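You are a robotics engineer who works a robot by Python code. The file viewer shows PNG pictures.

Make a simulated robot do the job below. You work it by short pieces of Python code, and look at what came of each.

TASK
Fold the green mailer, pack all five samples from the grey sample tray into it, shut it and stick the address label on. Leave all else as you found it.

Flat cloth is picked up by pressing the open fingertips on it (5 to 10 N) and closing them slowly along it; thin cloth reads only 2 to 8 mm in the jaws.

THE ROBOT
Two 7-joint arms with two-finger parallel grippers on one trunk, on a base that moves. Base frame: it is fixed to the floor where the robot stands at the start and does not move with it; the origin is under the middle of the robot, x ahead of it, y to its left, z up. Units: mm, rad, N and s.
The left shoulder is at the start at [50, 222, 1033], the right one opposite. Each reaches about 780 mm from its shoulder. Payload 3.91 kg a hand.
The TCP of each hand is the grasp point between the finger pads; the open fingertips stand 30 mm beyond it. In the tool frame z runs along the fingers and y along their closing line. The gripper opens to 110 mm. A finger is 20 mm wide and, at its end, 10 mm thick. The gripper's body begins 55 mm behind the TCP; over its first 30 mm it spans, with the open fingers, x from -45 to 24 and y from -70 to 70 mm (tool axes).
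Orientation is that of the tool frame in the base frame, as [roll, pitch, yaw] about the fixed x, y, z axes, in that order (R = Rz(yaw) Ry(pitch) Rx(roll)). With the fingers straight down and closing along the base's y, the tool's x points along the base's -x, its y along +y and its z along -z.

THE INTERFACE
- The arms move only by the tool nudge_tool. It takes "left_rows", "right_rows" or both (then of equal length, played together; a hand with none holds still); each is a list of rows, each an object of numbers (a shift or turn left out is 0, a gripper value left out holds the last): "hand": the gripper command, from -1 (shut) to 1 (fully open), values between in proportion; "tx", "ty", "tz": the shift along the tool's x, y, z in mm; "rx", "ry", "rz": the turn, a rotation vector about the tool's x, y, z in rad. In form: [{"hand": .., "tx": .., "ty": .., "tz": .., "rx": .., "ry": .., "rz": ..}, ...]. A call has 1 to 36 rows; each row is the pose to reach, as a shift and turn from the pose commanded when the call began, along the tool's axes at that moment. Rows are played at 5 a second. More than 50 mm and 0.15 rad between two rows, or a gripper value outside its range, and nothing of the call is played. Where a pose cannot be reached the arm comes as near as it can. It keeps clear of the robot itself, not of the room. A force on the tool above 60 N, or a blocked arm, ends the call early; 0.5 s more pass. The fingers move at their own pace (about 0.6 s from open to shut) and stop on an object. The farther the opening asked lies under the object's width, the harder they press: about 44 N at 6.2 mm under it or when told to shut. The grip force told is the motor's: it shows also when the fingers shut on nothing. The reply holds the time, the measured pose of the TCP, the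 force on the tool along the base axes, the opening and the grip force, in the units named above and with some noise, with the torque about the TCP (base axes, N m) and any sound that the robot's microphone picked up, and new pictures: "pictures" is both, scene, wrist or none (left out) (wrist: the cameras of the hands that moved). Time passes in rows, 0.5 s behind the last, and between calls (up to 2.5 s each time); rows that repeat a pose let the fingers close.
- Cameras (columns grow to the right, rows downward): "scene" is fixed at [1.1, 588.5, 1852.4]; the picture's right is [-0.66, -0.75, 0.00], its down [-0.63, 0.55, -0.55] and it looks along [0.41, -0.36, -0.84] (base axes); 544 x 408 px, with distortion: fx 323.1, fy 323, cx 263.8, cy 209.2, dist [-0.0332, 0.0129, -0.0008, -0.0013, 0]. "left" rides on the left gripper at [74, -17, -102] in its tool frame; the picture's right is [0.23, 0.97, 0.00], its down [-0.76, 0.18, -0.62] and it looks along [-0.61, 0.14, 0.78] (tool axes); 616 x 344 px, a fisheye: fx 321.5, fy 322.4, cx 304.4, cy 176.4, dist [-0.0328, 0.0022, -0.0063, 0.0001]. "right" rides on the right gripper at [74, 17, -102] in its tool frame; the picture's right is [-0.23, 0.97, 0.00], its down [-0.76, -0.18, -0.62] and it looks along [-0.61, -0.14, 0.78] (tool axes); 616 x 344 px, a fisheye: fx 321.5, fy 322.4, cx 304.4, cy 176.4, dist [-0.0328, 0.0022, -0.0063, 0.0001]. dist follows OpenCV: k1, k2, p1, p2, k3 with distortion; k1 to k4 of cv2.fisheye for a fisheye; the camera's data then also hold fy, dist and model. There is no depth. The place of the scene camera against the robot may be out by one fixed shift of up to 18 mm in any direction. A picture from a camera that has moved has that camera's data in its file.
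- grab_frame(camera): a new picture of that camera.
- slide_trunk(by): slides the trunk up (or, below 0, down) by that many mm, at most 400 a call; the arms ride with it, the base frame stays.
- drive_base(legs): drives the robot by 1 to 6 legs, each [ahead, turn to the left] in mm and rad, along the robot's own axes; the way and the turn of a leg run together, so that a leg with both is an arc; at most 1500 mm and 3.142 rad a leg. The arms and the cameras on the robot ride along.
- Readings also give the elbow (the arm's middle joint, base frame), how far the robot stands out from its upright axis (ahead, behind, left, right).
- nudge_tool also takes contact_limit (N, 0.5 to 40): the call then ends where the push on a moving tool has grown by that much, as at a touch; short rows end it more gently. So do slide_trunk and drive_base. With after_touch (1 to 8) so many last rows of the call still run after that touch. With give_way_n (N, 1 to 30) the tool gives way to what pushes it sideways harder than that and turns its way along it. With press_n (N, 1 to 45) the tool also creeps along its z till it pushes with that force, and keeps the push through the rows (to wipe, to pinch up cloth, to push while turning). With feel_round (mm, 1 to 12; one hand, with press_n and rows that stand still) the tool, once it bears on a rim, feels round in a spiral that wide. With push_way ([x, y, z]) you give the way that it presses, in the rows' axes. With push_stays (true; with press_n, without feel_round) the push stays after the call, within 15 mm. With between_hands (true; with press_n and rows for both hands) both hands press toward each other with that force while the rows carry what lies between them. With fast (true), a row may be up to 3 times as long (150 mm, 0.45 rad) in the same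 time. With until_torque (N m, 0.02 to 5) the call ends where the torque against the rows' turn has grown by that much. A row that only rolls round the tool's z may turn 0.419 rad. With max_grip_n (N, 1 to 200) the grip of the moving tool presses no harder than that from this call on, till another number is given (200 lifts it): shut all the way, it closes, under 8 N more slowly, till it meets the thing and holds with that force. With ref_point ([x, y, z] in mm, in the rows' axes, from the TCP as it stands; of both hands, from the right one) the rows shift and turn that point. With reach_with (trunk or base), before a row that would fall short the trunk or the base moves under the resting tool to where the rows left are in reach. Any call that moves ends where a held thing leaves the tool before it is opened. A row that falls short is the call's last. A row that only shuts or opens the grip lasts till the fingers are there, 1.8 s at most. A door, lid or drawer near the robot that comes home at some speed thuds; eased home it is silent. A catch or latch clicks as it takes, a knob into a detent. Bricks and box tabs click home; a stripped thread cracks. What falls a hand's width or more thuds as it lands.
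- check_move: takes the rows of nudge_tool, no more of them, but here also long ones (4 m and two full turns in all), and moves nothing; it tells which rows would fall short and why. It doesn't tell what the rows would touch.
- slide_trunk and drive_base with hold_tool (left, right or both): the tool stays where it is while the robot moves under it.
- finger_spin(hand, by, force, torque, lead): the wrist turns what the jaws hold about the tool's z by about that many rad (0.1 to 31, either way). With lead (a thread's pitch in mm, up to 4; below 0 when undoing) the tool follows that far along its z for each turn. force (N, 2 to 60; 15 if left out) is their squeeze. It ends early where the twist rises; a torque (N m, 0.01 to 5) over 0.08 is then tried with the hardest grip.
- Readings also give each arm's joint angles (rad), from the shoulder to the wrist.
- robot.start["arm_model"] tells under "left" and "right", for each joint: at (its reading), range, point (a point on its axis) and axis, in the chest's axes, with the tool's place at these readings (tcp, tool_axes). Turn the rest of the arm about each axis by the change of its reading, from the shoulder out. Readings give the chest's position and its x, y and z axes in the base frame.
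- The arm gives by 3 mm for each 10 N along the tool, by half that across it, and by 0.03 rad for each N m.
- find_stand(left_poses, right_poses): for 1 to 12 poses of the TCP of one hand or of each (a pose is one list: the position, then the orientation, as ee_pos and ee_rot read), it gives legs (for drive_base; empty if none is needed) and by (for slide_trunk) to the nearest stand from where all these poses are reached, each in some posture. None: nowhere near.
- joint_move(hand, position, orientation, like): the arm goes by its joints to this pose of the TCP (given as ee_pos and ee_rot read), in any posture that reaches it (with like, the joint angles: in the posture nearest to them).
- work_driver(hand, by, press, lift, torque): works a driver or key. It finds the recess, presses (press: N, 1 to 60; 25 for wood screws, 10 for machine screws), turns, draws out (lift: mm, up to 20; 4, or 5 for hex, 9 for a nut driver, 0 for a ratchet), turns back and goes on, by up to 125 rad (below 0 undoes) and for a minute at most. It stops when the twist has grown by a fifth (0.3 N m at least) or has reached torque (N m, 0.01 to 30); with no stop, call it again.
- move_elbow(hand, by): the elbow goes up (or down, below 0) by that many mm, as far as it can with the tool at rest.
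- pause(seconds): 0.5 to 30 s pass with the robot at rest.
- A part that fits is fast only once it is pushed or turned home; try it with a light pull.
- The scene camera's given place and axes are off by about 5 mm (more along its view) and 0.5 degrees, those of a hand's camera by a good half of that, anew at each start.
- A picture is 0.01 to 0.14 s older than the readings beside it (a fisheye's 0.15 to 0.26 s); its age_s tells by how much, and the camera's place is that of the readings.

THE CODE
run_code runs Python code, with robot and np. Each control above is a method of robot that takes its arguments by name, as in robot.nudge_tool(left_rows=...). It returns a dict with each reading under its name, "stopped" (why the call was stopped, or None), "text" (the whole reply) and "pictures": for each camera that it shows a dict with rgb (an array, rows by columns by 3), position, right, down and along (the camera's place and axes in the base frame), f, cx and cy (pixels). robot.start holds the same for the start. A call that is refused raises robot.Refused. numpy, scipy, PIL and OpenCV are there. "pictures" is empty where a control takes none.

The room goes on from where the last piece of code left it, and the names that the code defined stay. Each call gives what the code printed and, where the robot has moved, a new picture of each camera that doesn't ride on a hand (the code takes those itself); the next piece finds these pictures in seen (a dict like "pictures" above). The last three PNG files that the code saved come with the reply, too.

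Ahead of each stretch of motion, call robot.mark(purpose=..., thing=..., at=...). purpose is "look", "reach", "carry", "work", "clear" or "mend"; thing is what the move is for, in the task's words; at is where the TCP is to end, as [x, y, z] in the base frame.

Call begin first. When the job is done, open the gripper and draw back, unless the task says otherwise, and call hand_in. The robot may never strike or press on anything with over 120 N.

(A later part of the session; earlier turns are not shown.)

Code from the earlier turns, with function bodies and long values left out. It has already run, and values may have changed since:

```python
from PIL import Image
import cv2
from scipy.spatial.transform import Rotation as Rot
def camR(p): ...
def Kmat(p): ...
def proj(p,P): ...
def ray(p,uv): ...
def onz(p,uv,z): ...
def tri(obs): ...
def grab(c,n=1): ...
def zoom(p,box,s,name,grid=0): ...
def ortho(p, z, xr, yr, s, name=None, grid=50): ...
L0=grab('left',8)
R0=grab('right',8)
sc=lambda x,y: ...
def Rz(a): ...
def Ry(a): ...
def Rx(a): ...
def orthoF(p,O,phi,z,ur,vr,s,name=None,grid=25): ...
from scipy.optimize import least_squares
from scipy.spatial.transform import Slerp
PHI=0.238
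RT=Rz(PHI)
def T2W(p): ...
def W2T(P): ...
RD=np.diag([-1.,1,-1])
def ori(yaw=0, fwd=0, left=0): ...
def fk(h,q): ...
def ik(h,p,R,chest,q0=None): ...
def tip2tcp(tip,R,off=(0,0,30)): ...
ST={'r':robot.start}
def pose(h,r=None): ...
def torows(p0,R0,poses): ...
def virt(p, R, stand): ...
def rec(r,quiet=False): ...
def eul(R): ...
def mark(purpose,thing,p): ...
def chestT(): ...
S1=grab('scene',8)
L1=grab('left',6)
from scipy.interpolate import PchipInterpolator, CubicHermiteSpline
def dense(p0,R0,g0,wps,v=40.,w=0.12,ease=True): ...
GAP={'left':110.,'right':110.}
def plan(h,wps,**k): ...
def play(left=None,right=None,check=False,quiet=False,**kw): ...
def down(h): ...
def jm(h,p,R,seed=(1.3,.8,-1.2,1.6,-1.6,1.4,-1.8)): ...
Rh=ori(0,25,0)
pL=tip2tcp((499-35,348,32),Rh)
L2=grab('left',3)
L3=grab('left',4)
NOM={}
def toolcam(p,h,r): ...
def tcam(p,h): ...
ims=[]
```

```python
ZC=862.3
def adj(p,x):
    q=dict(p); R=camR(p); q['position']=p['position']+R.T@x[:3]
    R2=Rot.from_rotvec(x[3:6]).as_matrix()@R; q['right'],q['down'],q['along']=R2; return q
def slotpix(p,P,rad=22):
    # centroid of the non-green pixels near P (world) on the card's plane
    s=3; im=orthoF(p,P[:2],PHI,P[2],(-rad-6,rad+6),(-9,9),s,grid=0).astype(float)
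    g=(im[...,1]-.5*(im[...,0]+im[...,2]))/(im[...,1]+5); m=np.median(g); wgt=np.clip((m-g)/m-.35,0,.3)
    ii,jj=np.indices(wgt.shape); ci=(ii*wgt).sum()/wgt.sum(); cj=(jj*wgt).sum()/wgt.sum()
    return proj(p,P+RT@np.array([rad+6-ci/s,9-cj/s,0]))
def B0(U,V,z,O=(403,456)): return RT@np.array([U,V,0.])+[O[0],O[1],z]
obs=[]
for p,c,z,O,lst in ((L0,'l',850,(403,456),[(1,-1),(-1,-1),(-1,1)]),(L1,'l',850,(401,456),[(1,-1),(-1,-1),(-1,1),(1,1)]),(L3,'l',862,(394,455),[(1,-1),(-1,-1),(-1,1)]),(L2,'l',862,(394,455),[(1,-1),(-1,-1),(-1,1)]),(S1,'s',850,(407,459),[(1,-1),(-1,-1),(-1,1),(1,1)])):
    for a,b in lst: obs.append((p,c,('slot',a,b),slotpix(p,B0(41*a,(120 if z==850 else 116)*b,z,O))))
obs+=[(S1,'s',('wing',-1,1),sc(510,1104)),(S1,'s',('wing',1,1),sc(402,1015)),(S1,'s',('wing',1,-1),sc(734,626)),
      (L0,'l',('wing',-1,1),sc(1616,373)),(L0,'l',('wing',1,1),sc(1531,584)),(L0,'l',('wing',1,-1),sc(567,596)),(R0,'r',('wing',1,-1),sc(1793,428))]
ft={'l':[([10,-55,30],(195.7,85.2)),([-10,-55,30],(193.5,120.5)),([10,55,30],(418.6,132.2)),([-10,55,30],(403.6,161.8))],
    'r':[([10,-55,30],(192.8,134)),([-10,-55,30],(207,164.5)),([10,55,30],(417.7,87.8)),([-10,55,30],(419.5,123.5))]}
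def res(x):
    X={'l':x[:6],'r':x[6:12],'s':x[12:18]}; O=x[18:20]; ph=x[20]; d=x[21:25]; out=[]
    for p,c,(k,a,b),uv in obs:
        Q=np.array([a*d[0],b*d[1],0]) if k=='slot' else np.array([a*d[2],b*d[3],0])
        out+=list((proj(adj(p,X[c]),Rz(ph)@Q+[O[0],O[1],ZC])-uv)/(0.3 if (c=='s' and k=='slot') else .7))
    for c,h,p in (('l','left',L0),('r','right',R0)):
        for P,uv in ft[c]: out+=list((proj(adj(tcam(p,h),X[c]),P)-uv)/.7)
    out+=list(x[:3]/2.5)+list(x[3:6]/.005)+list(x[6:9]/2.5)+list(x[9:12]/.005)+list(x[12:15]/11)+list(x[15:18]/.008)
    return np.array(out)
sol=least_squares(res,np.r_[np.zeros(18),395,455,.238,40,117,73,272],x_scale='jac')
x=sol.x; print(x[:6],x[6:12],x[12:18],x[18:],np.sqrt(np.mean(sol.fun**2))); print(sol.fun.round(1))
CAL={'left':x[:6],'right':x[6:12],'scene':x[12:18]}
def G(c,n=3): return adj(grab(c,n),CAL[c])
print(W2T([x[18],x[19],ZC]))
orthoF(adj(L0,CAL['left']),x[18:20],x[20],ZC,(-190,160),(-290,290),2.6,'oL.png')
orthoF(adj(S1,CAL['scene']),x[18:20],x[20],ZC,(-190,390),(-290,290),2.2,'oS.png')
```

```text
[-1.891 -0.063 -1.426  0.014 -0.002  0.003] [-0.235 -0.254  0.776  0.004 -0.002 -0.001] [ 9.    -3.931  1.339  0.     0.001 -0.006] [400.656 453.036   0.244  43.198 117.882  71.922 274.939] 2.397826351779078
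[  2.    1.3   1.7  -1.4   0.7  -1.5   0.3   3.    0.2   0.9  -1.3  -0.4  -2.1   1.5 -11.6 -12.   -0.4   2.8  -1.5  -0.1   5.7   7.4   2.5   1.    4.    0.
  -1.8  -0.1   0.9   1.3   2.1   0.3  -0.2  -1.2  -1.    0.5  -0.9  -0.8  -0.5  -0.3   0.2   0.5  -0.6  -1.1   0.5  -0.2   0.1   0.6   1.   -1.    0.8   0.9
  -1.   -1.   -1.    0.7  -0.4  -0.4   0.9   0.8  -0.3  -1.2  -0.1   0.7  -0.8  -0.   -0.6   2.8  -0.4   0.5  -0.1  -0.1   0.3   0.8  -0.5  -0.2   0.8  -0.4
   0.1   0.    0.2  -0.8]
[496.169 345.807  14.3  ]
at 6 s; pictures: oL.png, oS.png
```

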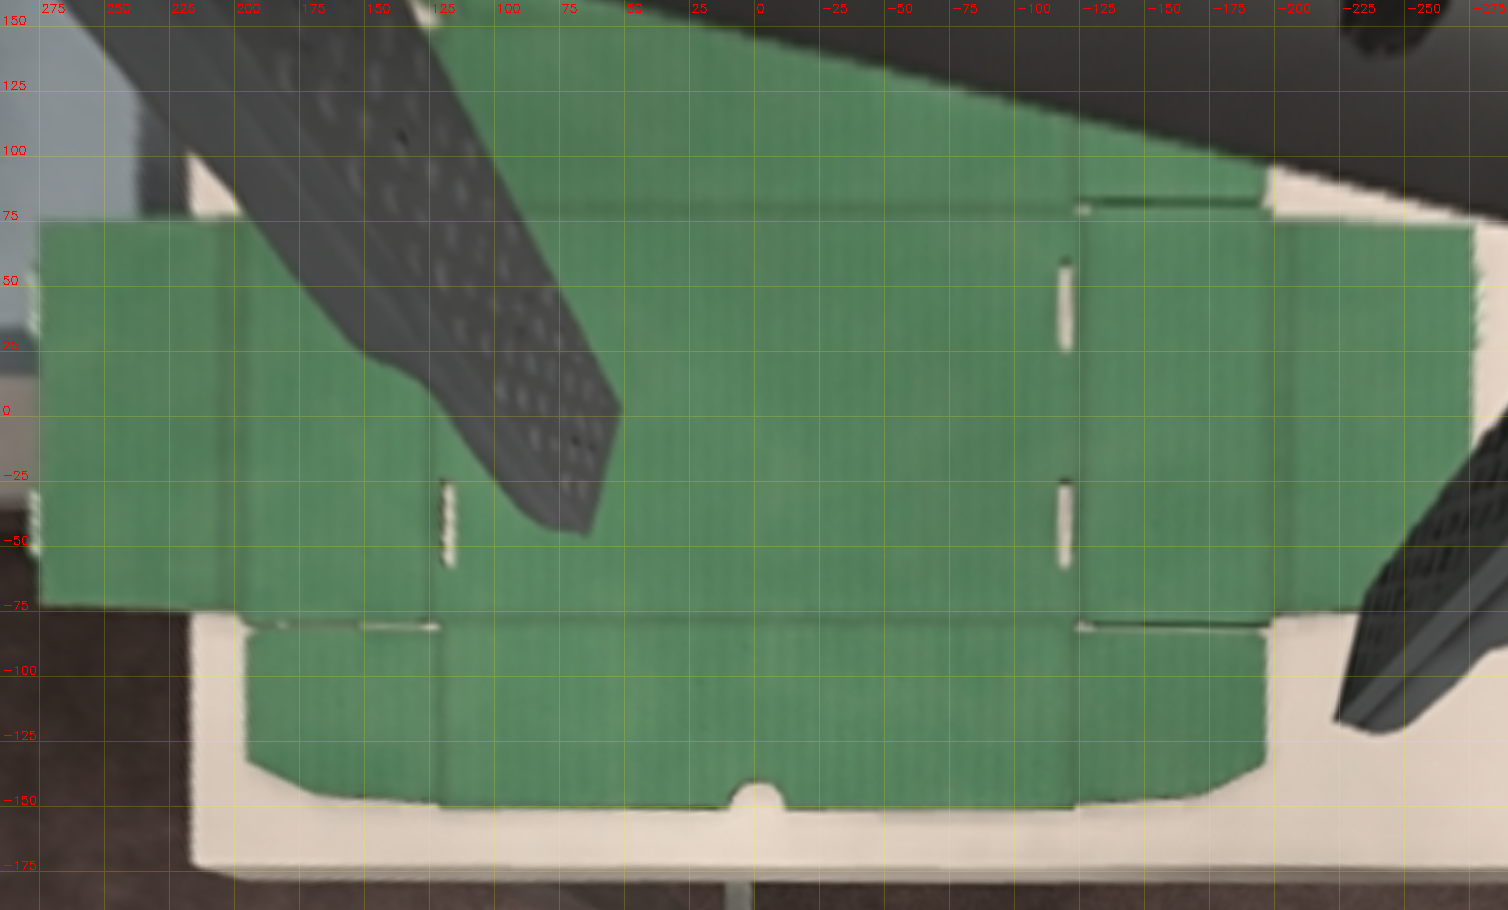

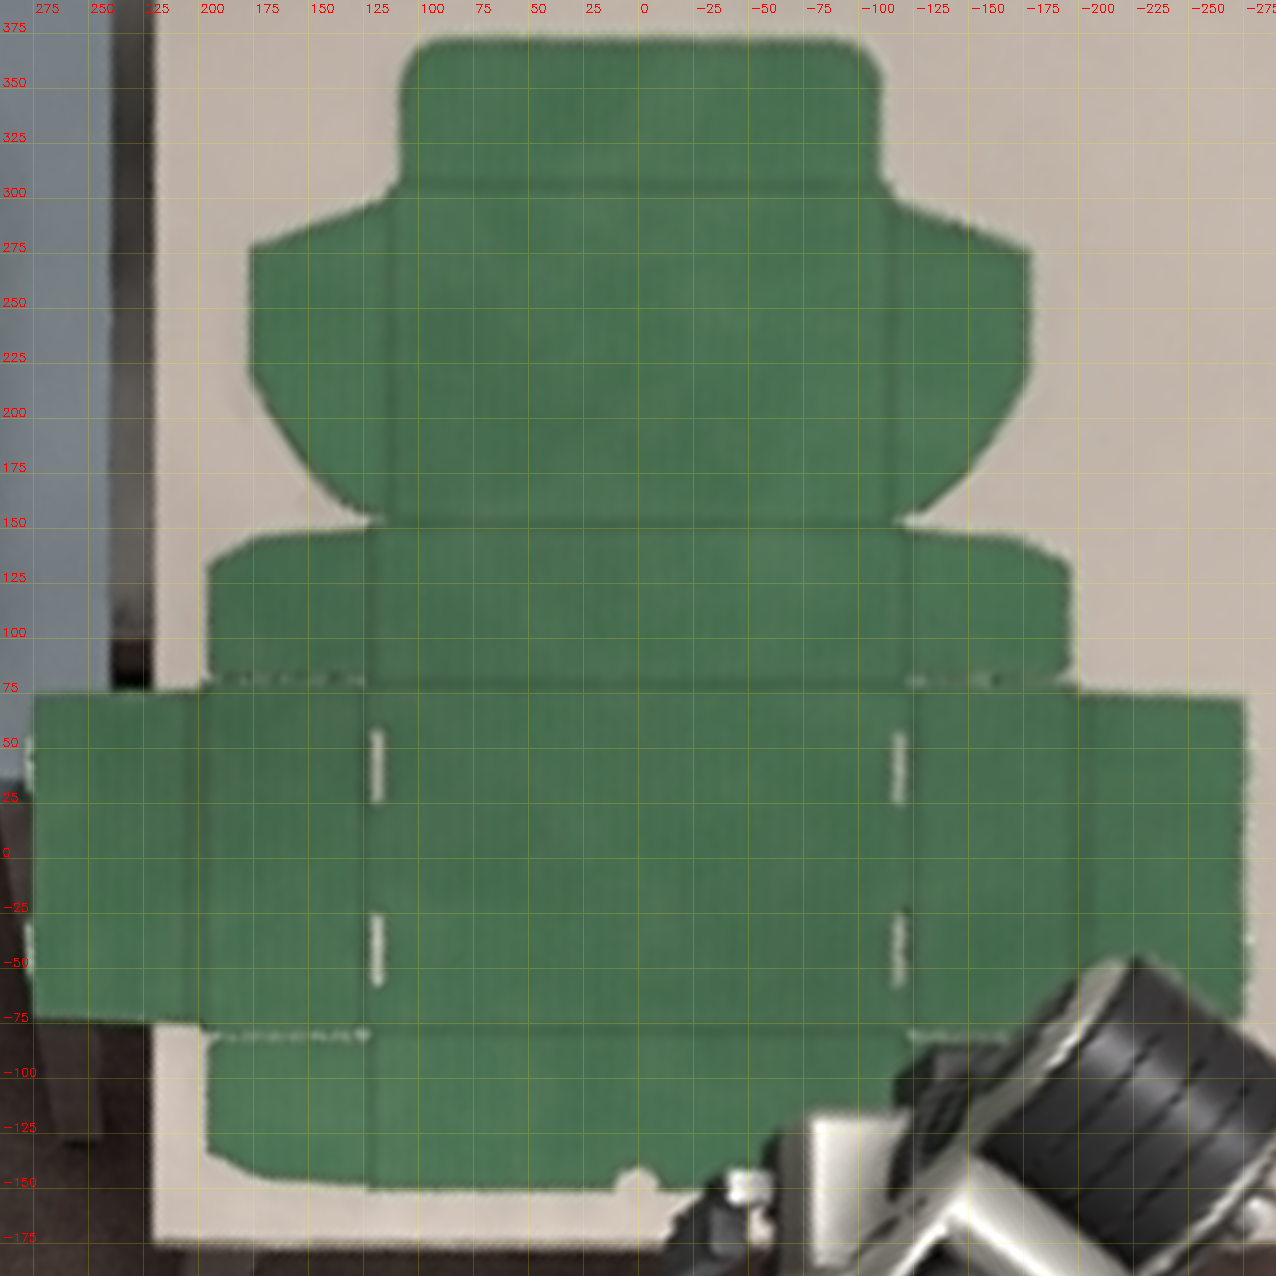

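```python
sol=least_squares(res,sol.x,x_scale='jac',loss='cauchy'); x=sol.x
print(x[:6],x[6:12],x[12:18],x[18:]); CAL={'left':x[:6],'right':x[6:12],'scene':x[12:18]}
ZT=859.3
c0=W2T([x[18],x[19],ZC]); print(c0)
p0,R0_=pose('left'); tgt=p0+[388-c0[0],30-c0[1],0]
q=plan('left',[(tgt,Rh,None)],v=25)
play(left=q,check=True)
txt=robot.check_move(left_rows=torows(p0,R0_,q))['text']
if 'every row' in txt:
    mark('carry','green mailer',tgt)
    r=play(left=q,press_n=8,push_way=down('left'),push_stays=True)
    S2=G('scene',6); orthoF(S2,(0,0),PHI,ZC,(200,860),(-320,360),1.8,'oS.png',25)
```

```text
[-1.547  0.708 -0.709  0.009 -0.     0.005] [-0.377  0.17   0.785  0.001 -0.003  0.   ] [ 4.163 -3.258  2.556  0.    -0.005 -0.002] [398.247 451.542   0.244  41.039 118.414  71.936 273.727]
[493.477 344.923   3.   ]
15 rows: every row is in reach
t 9.4 stopped: None
  left tip [358.2  33.5   9.2] z [ 0.42  0.   -0.91] F [0.8 3.  6.2] gap 91.3 0.1 q [ 1.38  0.31 -1.29  2.34 -1.98  2.02 -1.29]
  right tip [ 323.3 -302.2  215.1] z [-0. -0. -1.] F [ 0.1 -0.2 -0.6] gap 109.8 0.1 q [-0.04  2.16  0.66  1.93 -0.78  1.82 -2.45]
  > left joints allow a turn about the tool's z of: [1.745, -4.189]
at 9 s; pictures: scene, oS.png
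```

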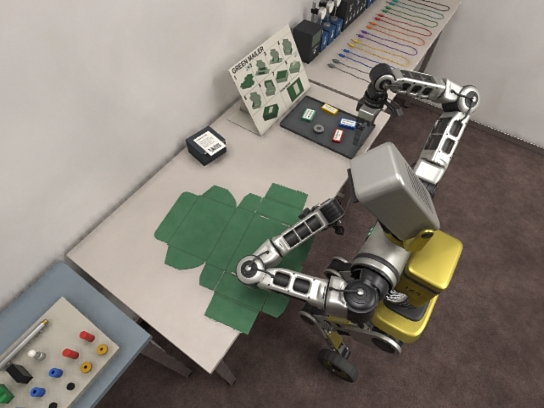

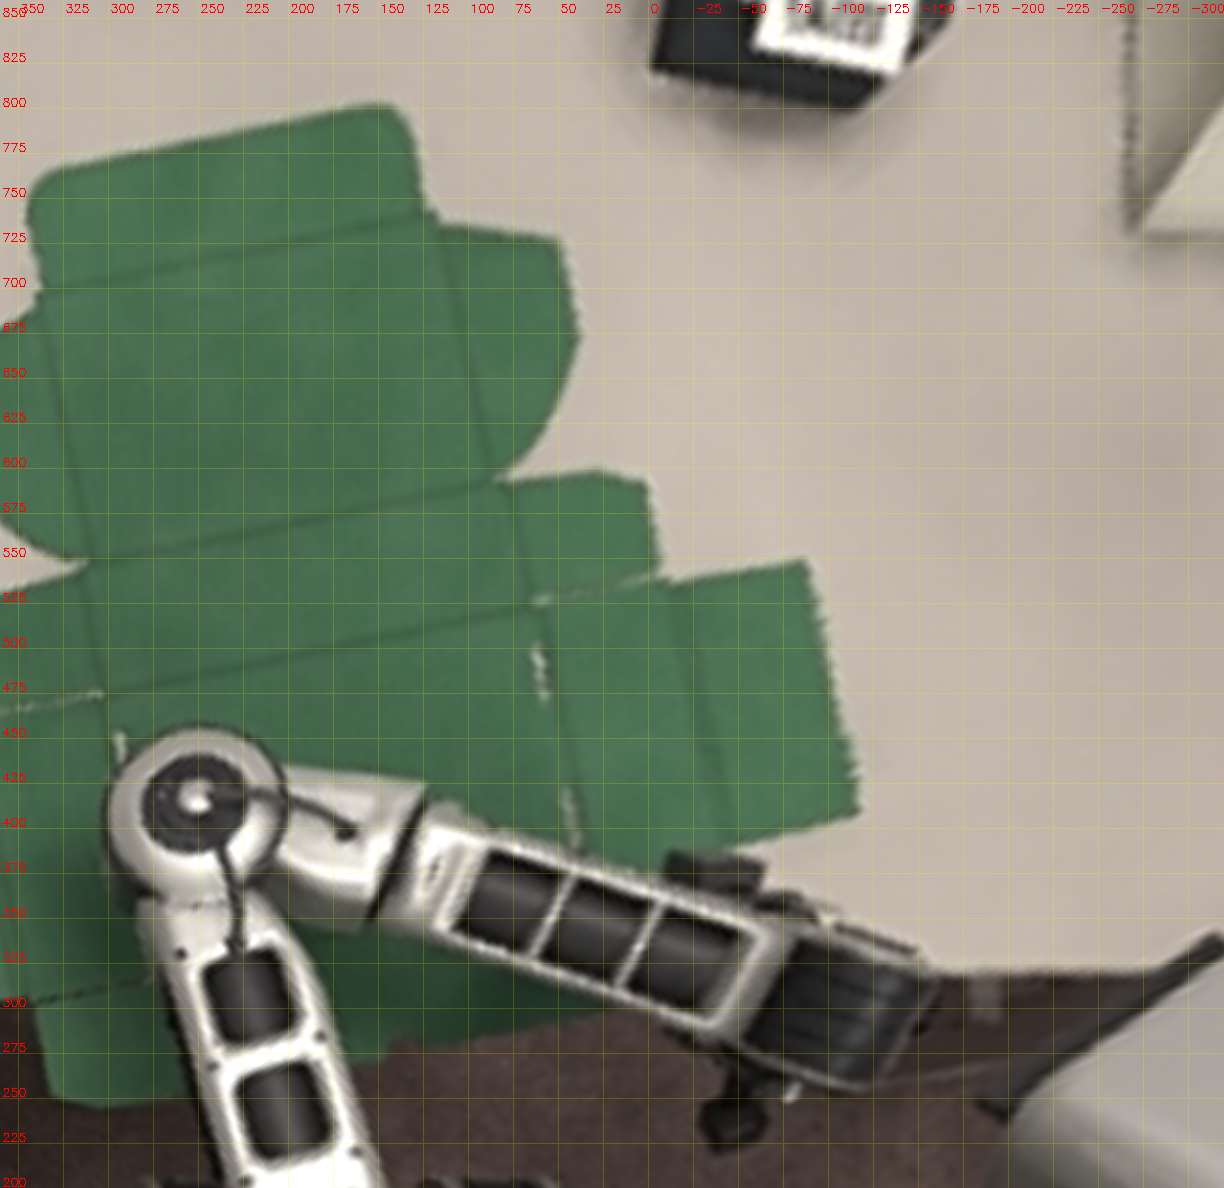

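```python
L4=G('left',3); zoom(L4,(0,0,616,344),2,'L.png')
orthoF(L4,(0,0),PHI,ZC,(280,560),(-120,260),3,'oL.png',25)
print(ST['r']['text'])
```

```text
time: 9.4
left_ee_pos: [327.9, 113.9, 895.7]
left_ee_rot: [3.14, 0.437, -2.896]
left_contact_force: [0.1, 3.1, 6.2]
left_still pressing with: 8
left_wrist_torque: [0.06, -0.04, 0.15]
left_finger_gap: 91.3
left_grasp_force: 0.1
left_joint angles: [1.381, 0.312, -1.288, 2.344, -1.984, 2.016, -1.286]
left_elbow: [283.1, 368.7, 988.5]
right_ee_pos: [385.4, -217.5, 1104.4]
right_ee_rot: [-3.141, 0.0, -2.904]
right_contact_force: [0.1, -0.2, -0.6]
right_wrist_torque: [0.0, 0.03, 0.05]
right_finger_gap: 109.8
right_grasp_force: 0.1
right_joint angles: [-0.038, 2.161, 0.66, 1.934, -0.778, 1.824, -2.454]
right_elbow: [207.5, -428.5, 1209.3]
left joints allow a turn about the tool's z of: [1.745, -4.189]
trunk travel left (down, up): [-276.0, 206.0]
robot x, y, heading: [30.3, 1.6, 0.236]
stands out: [397.0, 293.0, 363.0, 537.0]
chest position: [29.4, 3.4, 1034.0]
chest axes: [[0.9718, 0.236, 0.0003], [-0.236, 0.9718, -0.0001], [-0.0003, 0.0, 1.0]]
at 9 s; pictures: L.png, oL.png
```

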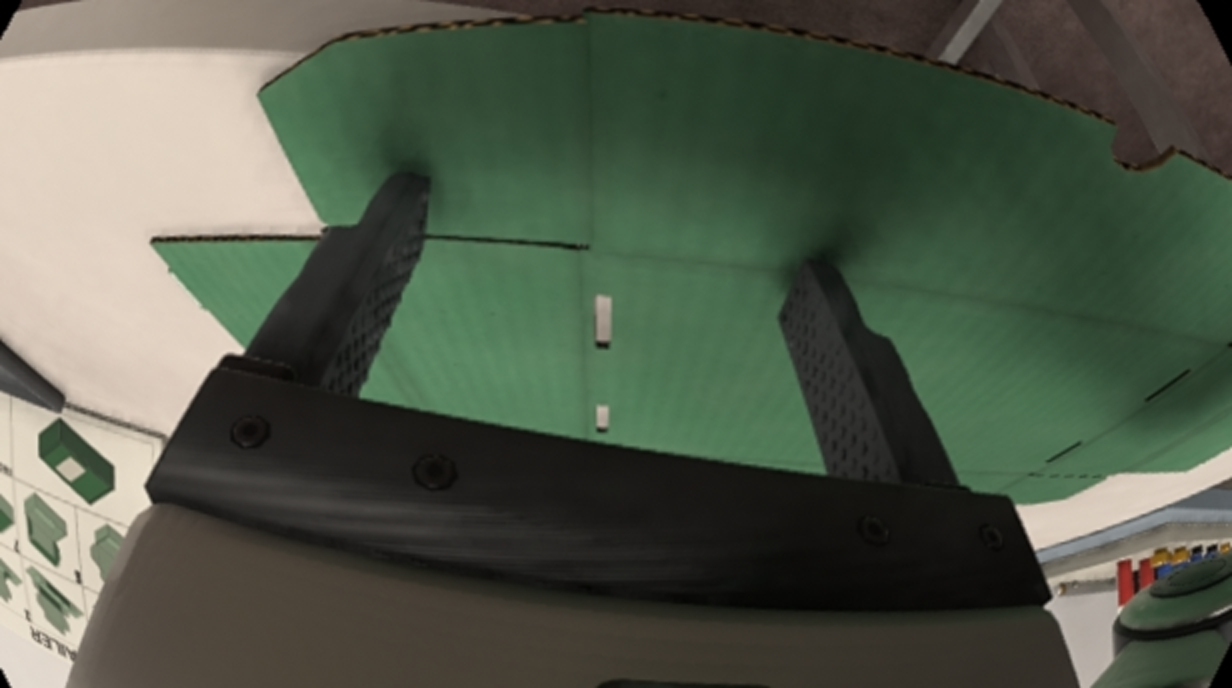

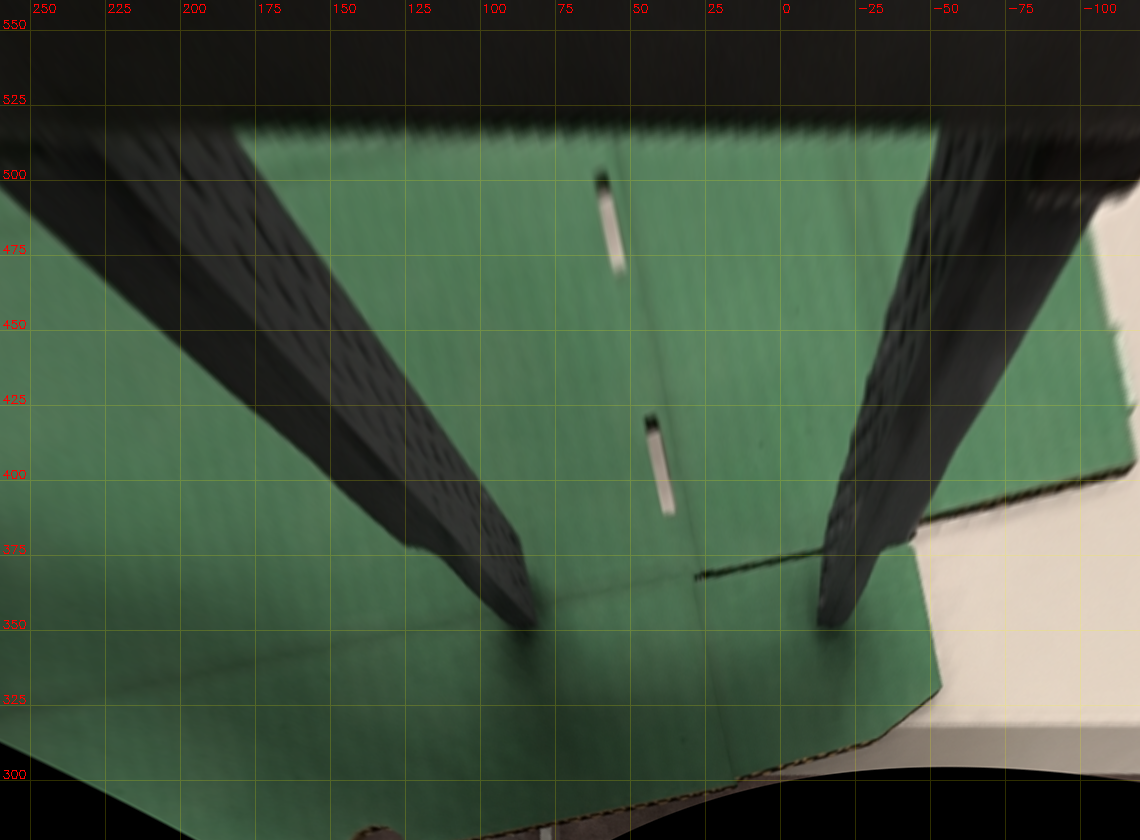

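```python
BOX=[421.9,164.,np.radians(11.5)]; TH=2.8
def B2T(p): return Rz(BOX[2])@np.asarray(p,float)+[BOX[0],BOX[1],0]
def T2B(p): return Rz(-BOX[2])@(np.asarray(p,float)-[BOX[0],BOX[1],0])
def oriB(yaw=0,fwd=0,left=0): return Rz(BOX[2]+np.radians(yaw))@Ry(-np.radians(fwd))@Rx(np.radians(left))@RD
PAN={'base':(None,None,None,[(-79,-125),(79,-125),(79,125),(-79,125)]),
 'front':('base',(-79,0),(0,1,0),[(-79,-122),(-151,-122),(-151,122),(-79,122)]),
 'back':('base',(79,0),(0,-1,0),[(79,-122),(152,-122),(152,122),(79,122)]),
 'lid':('back',(152,0),(0,-1,0),[(152,-113),(300,-113),(306,-109),(306,109),(300,113),(152,113)]),
 'tuck':('lid',(306,0),(0,-1,0),[(306,-109),(354,-109),(367,-104),(372,-91),(372,91),(367,104),(354,109),(306,109)])}
for s,n in ((1,'L'),(-1,'R')):
    PAN['out'+n]=('base',(0,125*s),(s,0,0),[(-79,125*s),(-79,198*s),(79,198*s),(79,125*s)])
    PAN['sp'+n]=('out'+n,(0,198*s),(s,0,0),[(-75,198*s),(-75,205.5*s),(75,205.5*s),(75,198*s)])
    PAN['in'+n]=('sp'+n,(0,205.5*s),(s,0,0),[(-75,205.5*s),(-72.5,274.5*s),(72.5,274.5*s),(75,205.5*s)])
    PAN['ef'+n]=('front',(0,122*s),(s,0,0),[(-82,122*s),(-82,196*s),(-133,196*s),(-146,171*s),(-149,122*s)])
    PAN['eb'+n]=('back',(0,122*s),(s,0,0),[(82,122*s),(82,196*s),(133,196*s),(146,171*s),(149,122*s)])
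    PAN['dust'+n]=('lid',(0,113*s),(s,0,0),[(155,113*s),(158,127*s),(178,148*s),(220,177*s),(277,177*s),(298,113*s)])
ANG={k:0. for k in PAN}
def panT(k,A):
    par,pt,ax,_=PAN[k]
    if par is None: return np.eye(3),np.zeros(3)
    R,t=panT(par,A); p=np.array([pt[0],pt[1],TH/2]); Ri=Rot.from_rotvec(np.array(ax)*np.radians(A[k])).as_matrix()
    return R@Ri, t+R@(p-Ri@p)
def panP(k,A,pts=None,z=TH):
    R,t=panT(k,A); pts=PAN[k][3] if pts is None else pts
    return np.array([R@np.array([a,b,z])+t for a,b in pts])
def B2W(P): return np.array([T2W(B2T(p)) for p in np.reshape(P,(-1,3))])
def overlay(p,box,s,name,A=None,only=None):
    A=A or ANG; im=zoom(p,box,s,name,20); ov=im.copy()
    for k in (only or PAN):
        P=panP(k,A); P=np.vstack([np.linspace(P[i],P[(i+1)%len(P)],12) for i in range(len(P))])
        uv=(proj(p,B2W(P))-box[:2]+.5)*s
        for a,b in zip(uv[:-1],uv[1:]):
            if np.abs(a-b).max()<300: cv2.line(ov,tuple(np.round(a).astype(int).tolist()),tuple(np.round(b).astype(int).tolist()),(255,0,255),1,cv2.LINE_AA)
    im=cv2.addWeighted(im,.4,ov,.6,0); Image.fromarray(im).save(name); return im
def orthoB(p,Z,ur,vr,s,name=None,grid=25): return orthoF(p,T2W([BOX[0],BOX[1],0])[:2],PHI+BOX[2],ZT+Z,ur,vr,s,name,grid)
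def tipB(h,off=(0,0,30)):
    p,R=pose(h); return T2B(p+R@np.array(off,float))
def WP(tip,R,g=None,off=(0,0,30),v=None):
    a=(tip2tcp(B2T(tip),R,off),R,g); return a if v is None else a+(v,)
overlay(S2,(145,170,325,345),6,'ov.png'); overlay(L4,(0,0,616,344),2,'L.png')
```

```text
at 9 s; pictures: ov.png, L.png
```

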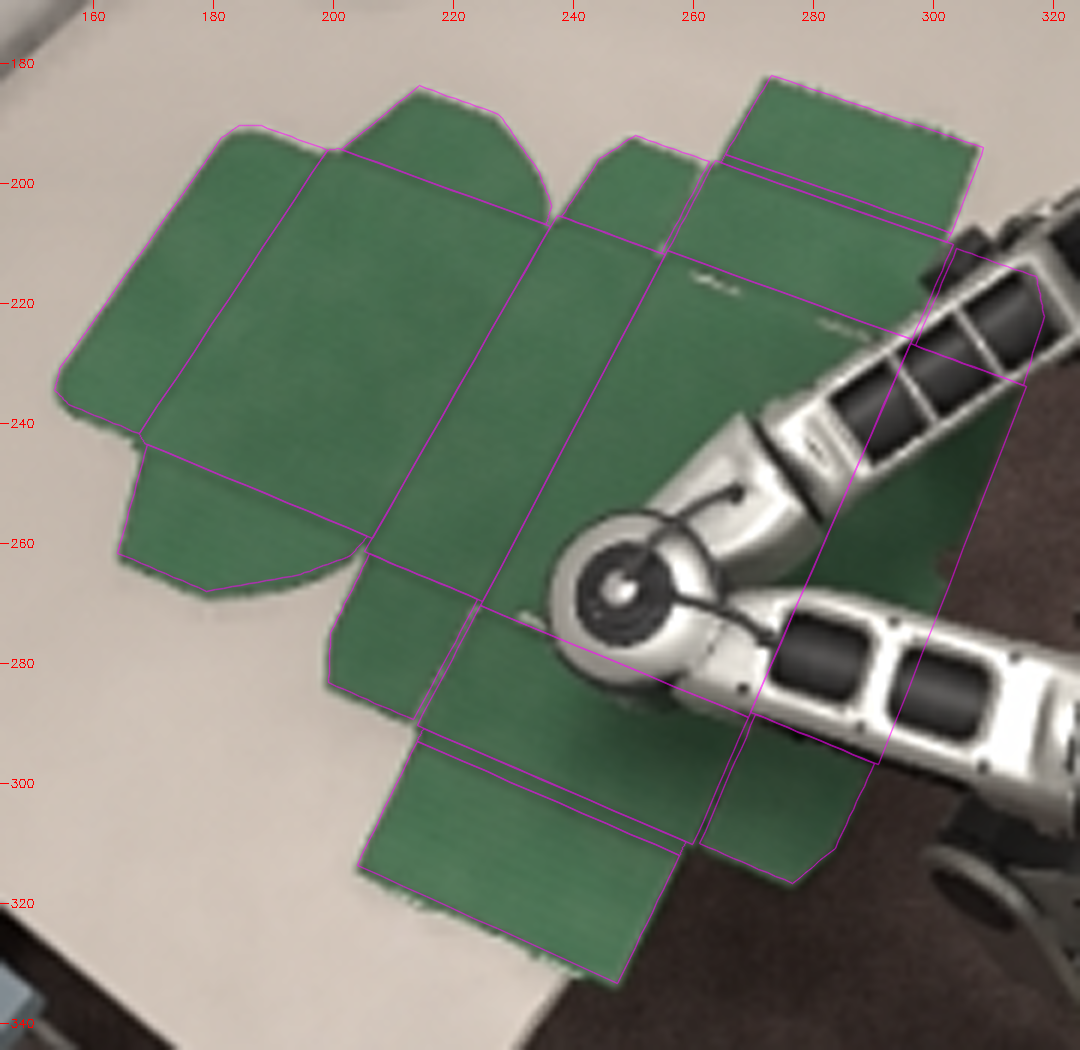

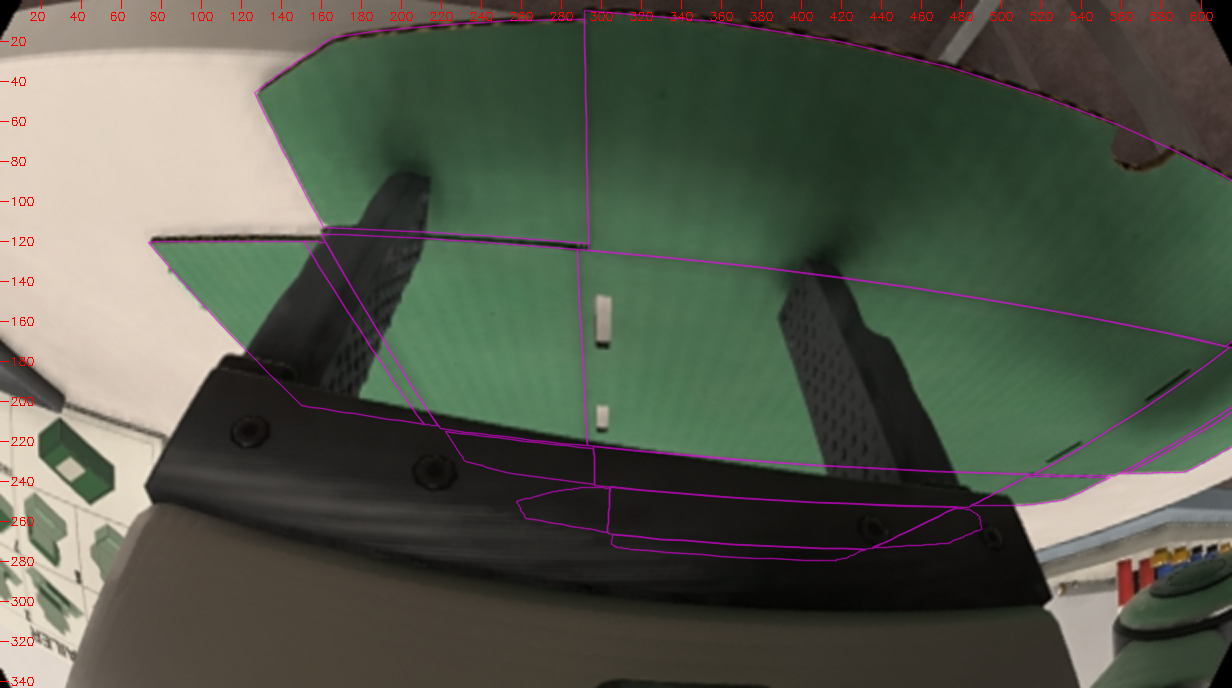

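```python
def robT():
    x,y,a=ST['r']['robot x, y, heading']; p=W2T([x,y,ZT]); return p,a-PHI
def after_leg(d,a):
    p,h=robT(); loc=np.array([d*np.sin(a)/a,d*(1-np.cos(a))/a,0]) if abs(a)>1e-4 else np.array([d,0,0]); return p+Rz(h)@loc,h+a
def predrive(P,R,d,a):
    p0,h0=robT(); p1,h1=after_leg(d,a); M=Rz(h0-h1); return p0+M@(P-p1), M@R
Rl=oriB(0,16,-3); PADL=(0,55,30); PADR=(0,-55,30)
P,R,_=WP((323,109+9,30),Rl,off=PADL)
Pp,Rp=predrive(P,R,80,0.2)
p0,R0_=pose('left')
q=plan('left',[(p0+[8,2,28],R0_,95),(.5*(p0+Pp)+[0,0,30],Rp,110),(Pp,Rp,110)],v=42)
play(left=q,check=True)
if 'every row' in robot.check_move(left_rows=torows(p0,R0_,q))['text']:
    mark('reach','lid of the green mailer',P)
    play(left=q,quiet=True)
    r=rec(robot.drive_base(legs=[[80,0.2]])); print(robT(),T2B(robT()[0]),tipB('left',PADL))
    L5=G('left',3); overlay(L5,(0,0,616,344),2,'L.png')
```

```text
11 rows: every row is in reach
t 13.6 stopped: None
  left tip [725.  289.7  26.6] z [ 0.28  0.   -0.96] F [0.4 0.  0.3] gap 107.9 0.0 q [ 1.62  0.27 -1.4   0.76 -1.75  1.46 -2.68]
  right tip [ 457.3 -228.6  215.3] z [ 0. -0. -1.] F [ 0.5  0.4 -0.1] gap 109.8 0.1 q [-0.04  2.16  0.66  1.93 -0.78  1.82 -2.45]
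(array([108.736,   2.845,   0.   ]), 0.202) [-339.007  -95.485    0.   ] [323.281 117.623  23.863]
at 14 s; pictures: scene, L.png
```

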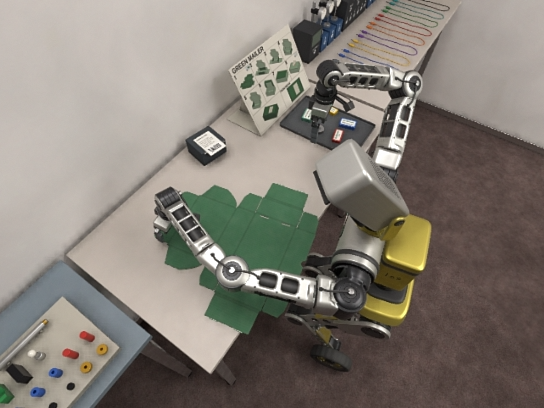

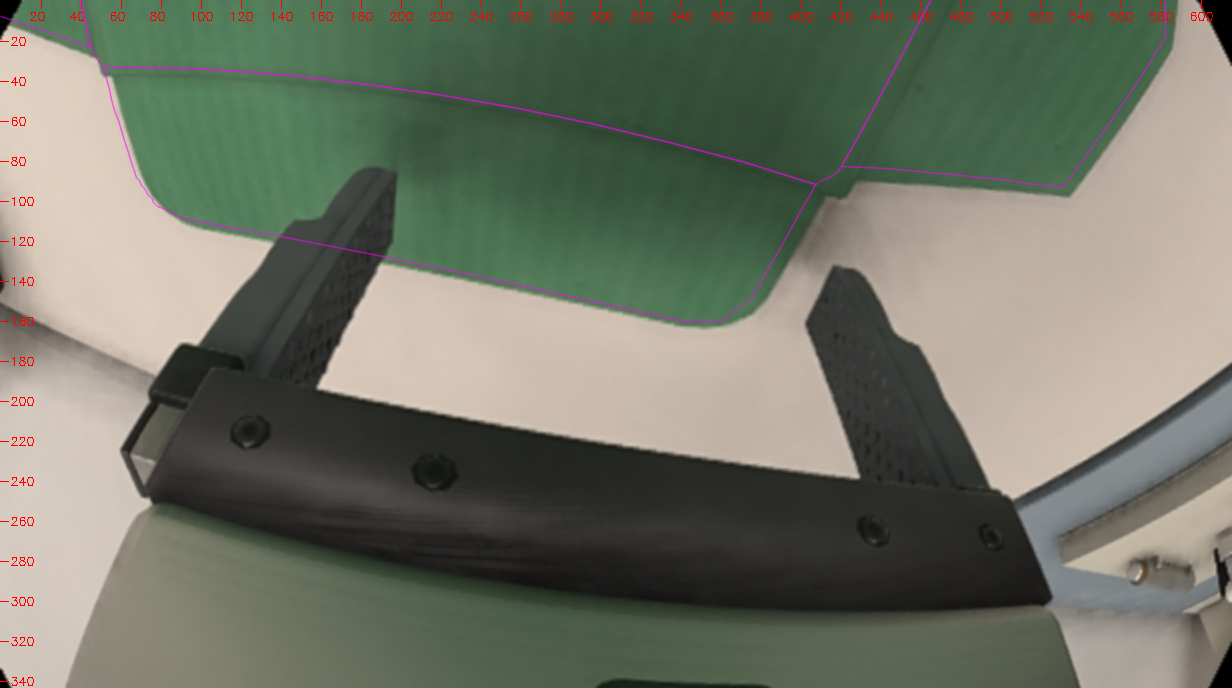

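```python
R2=G('right',5); S3=G('scene',8)
print(ST['r']['trunk travel left (down, up)'],chestT())
Rr=oriB(0,25,0); P,R,_=WP((-42,-45,26),Rr)
mark('reach','green mailer',P-[0,0,18])
jm('right',P,R,seed=(1.5,.6,-1.4,2.1,-1.8,1.4,-1.4))
r=play(right=plan('right',[(P-[0,0,24],R,None)],v=5,ease=False),contact_limit=4)
print(tipB('right'))
p,R=pose('right')
mark('work','green mailer',p)
r=play(right=[(p,R,None)]*4,press_n=20,push_way=down('right'),push_stays=True)
print(tipB('right'),tipB('left',PADL))
L5=G('left',3); orthoB(L5,TH,(270,390),(20,190),6,'oL.png',10)
zoom(R2,(0,0,616,344),2,'R.png')
```

```text
[-276.0, 206.0] [107.743   2.571 175.7  ]
ik 0.0 [ 1.76 -0.15 -1.49  2.02 -1.79  1.7  -1.2 ] [ 444. -156.  232.]
Traceback (most recent call last):
  File "code18", line 6, in <module>
    jm('right',P,R,seed=(1.5,.6,-1.4,2.1,-1.8,1.4,-1.4))
    ~~^^^^^^^^^^^^^^^^^^^^^^^^^^^^^^^^^^^^^^^^^^^^^^^^^^
  File "code10", line 38, in jm
    return rec(robot.joint_move(hand=h,position=T2W(p).tolist(),orientation=eul(R),like=q.tolist()))
               ~~~~~~~~~~~~~~~~^^^^^^^^^^^^^^^^^^^^^^^^^^^^^^^^^^^^^^^^^^^^^^^^^^^^^^^^^^^^^^^^^^^^
Refused: it found no way there; nothing moved
at 14 s; pictures: scene
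```

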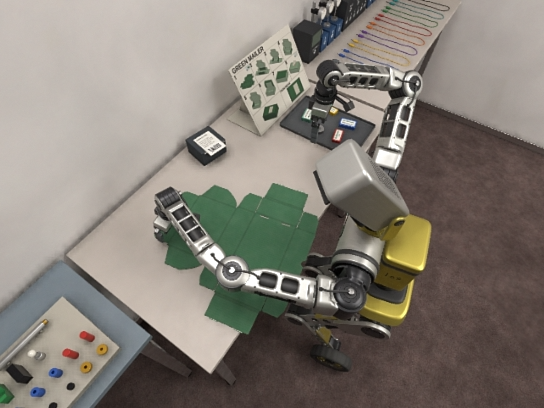

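```python
def fs(h,lst): 
    return robot.find_stand(**{h+'_poses':[T2W(p).tolist()+eul(R) for p,R,*_ in lst]})['text']
for tip,o in [((-42,-45,26),(0,25,0)),((-42,-45,7),(0,25,0)),((-42,-65,7),(0,25,0)),((-42,-65,7),(0,20,0)),((-42,-65,7),(20,28,0)),((-42,-65,7),(0,32,0))]:
    print(tip,o,fs('right',[WP(tip,oriB(*o))]))
```

```text
(-42, -45, 26) (0, 25, 0) legs: []
by: 0.0
(-42, -45, 7) (0, 25, 0) legs: []
by: 0.0
(-42, -65, 7) (0, 25, 0) legs: []
by: 0.0
(-42, -65, 7) (0, 20, 0) legs: []
by: 0.0
(-42, -65, 7) (20, 28, 0) legs: []
by: 0.0
(-42, -65, 7) (0, 32, 0) legs: []
by: 0.0
at 14 s; pictures: scene
```

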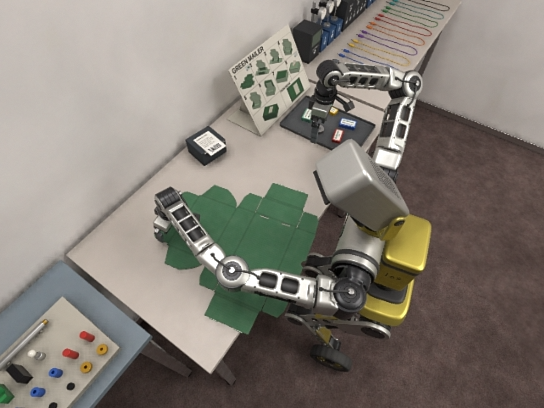

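```python
Rr=oriB(0,25,0); P,R,_=WP((-42,-50,22),Rr)
mark('reach','green mailer',P-[0,0,15])
Pm,Rm,_=WP((-35,-270,140),oriB(0,12,0))
jm('right',Pm,Rm,seed=(1.5,1.0,-1.3,2.1,-1.5,1.6,-1.9))
q=plan('right',[WP((-42,-110,55),Rr,95),(P,R,90)])
txt=robot.check_move(right_rows=torows(*pose('right'),q))['text']; print(txt)
if 'every row' in txt:
    play(right=q,quiet=True)
    r=play(right=plan('right',[(P-[0,0,20],R,None)],v=5,ease=False),contact_limit=4,quiet=True)
    print(tipB('right'),r['stopped'])
    p,R=pose('right')
    mark('work','green mailer',p)
    r=play(right=[(p,R,None)]*4,press_n=20,push_way=down('right'),push_stays=True)
    print(tipB('right'),tipB('left',PADL))
    L5=G('left',3); orthoB(L5,TH,(270,390),(20,190),6,'oL.png',10)
    zoom(R2,(0,0,616,344),2,'R.png')
```

```text
ik 0.0 [ 1.87  0.66 -1.19  2.14 -1.26  1.85 -1.79] [ 391. -388.  256.]
t 18.0 stopped: None
  left tip [725.4 290.   26.1] z [ 0.28  0.   -0.96] F [-0.2  0.4  0.2] gap 107.9 0.0 q [ 1.63  0.27 -1.42  0.76 -1.73  1.45 -2.67]
  right tip [ 441.2 -108.2  138.8] z [ 0.2   0.04 -0.98] F [-1.8  0.   0.4] gap 109.8 0.1 q [ 2.14  0.94 -1.42  2.29 -1.11  1.76 -1.73]
every row is in reach
[-41.343 -51.076   7.794] stopped in row 5 (right hand): the force on the tool changed by as much as was asked; the commanded pose now lies on the row's line, as far along as the tool got
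t 22.6 stopped: None
  left tip [724.9 289.6  26.8] z [ 0.28  0.   -0.96] F [-0.8 -0.4  0.4] gap 107.9 0.0 q [ 1.63  0.27 -1.42  0.76 -1.73  1.46 -2.67]
  right tip [391.2 106.2   7.4] z [ 0.42  0.09 -0.9 ] F [ 0.  -1.1 20.7] gap 89.9 0.1 q [ 2.02  0.   -1.71  2.17 -1.65  1.45 -0.96]
  > right joints allow a turn about the tool's z of: [4.014, -1.92]
[-41.641 -50.499   7.435] [323.102 117.608  24.105]
at 23 s; pictures: scene, oL.png, R.png
```

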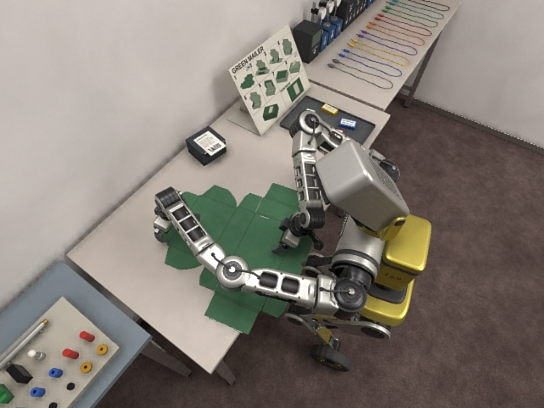

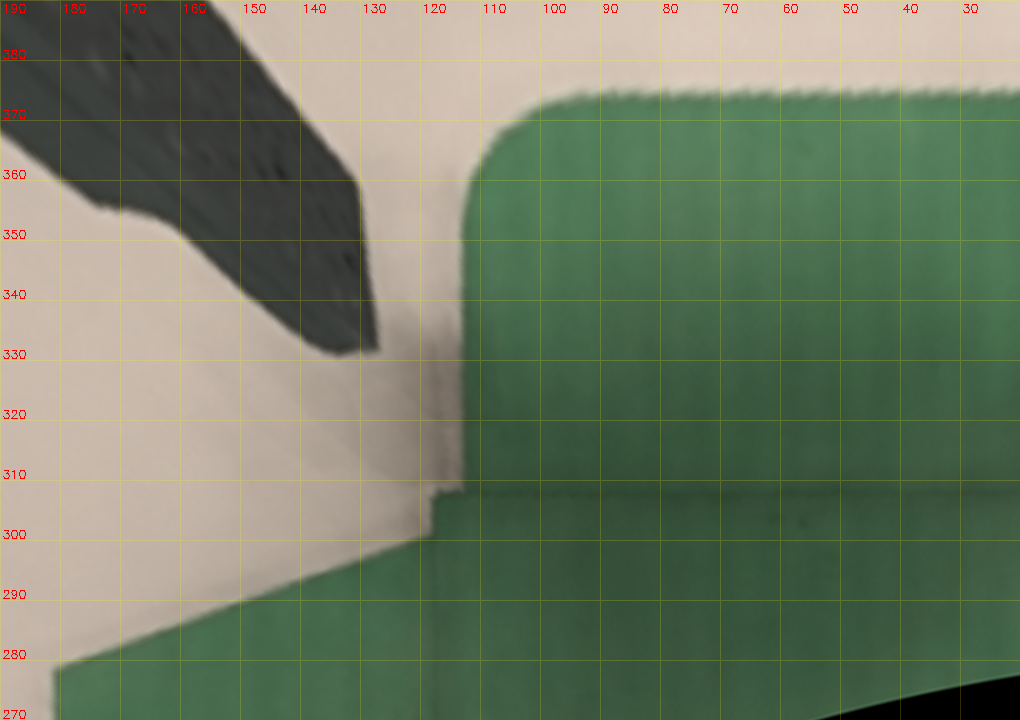

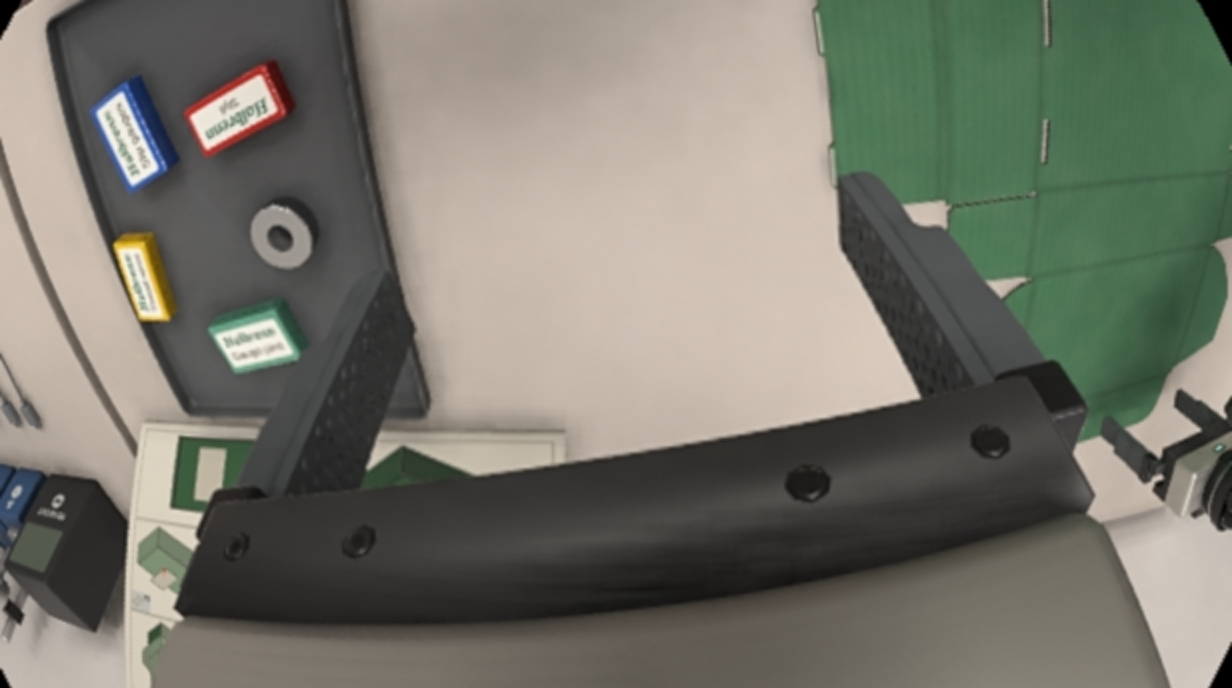

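```python
PADL=(0,54,30)
Rl=oriB(0,16,-3)
mark('reach','lid of the green mailer',WP((324,113,3),Rl,off=PADL)[0])
r=play(left=plan('left',[WP((324,117,9),Rl,off=PADL,v=8),WP((324,117,-2),Rl,off=PADL,v=3)],ease=False),contact_limit=3)
print(tipB('left',PADL),tipB('left',(10,54,30)),tipB('left',(10,-54,30)))
L6=G('left',3); zoom(L6,(340,70,480,210),7,'L.png',10)
```

```text
t 24.5 stopped: stopped in row 6 (left hand): the force on the tool changed by as much as was asked; the commanded pose now lies on the row's line, as far along as the tool got
  left tip [726.7 289.7   6.6] z [ 0.28  0.01 -0.96] F [-0.6 -1.   0.9] gap 107.7 0.1 q [ 1.6   0.27 -1.43  0.77 -1.74  1.42 -2.66]
  right tip [391.1 106.3   7.5] z [ 0.42  0.09 -0.9 ] F [-0.1 -1.7 20.4] gap 89.9 0.2 q [ 2.02  0.   -1.71  2.17 -1.65  1.45 -0.96]
  > left joints allow a turn about the tool's z of: [0.349, -5.76]
  > stopped in row 6 (left hand): the force on the tool changed by as much as was asked; the commanded pose now lies on the row's line, as far along as the tool got
[324.25  116.314   4.114] [314.634 116.277   1.37 ] [313.642   8.394   6.311]
at 24 s; pictures: scene, L.png
```

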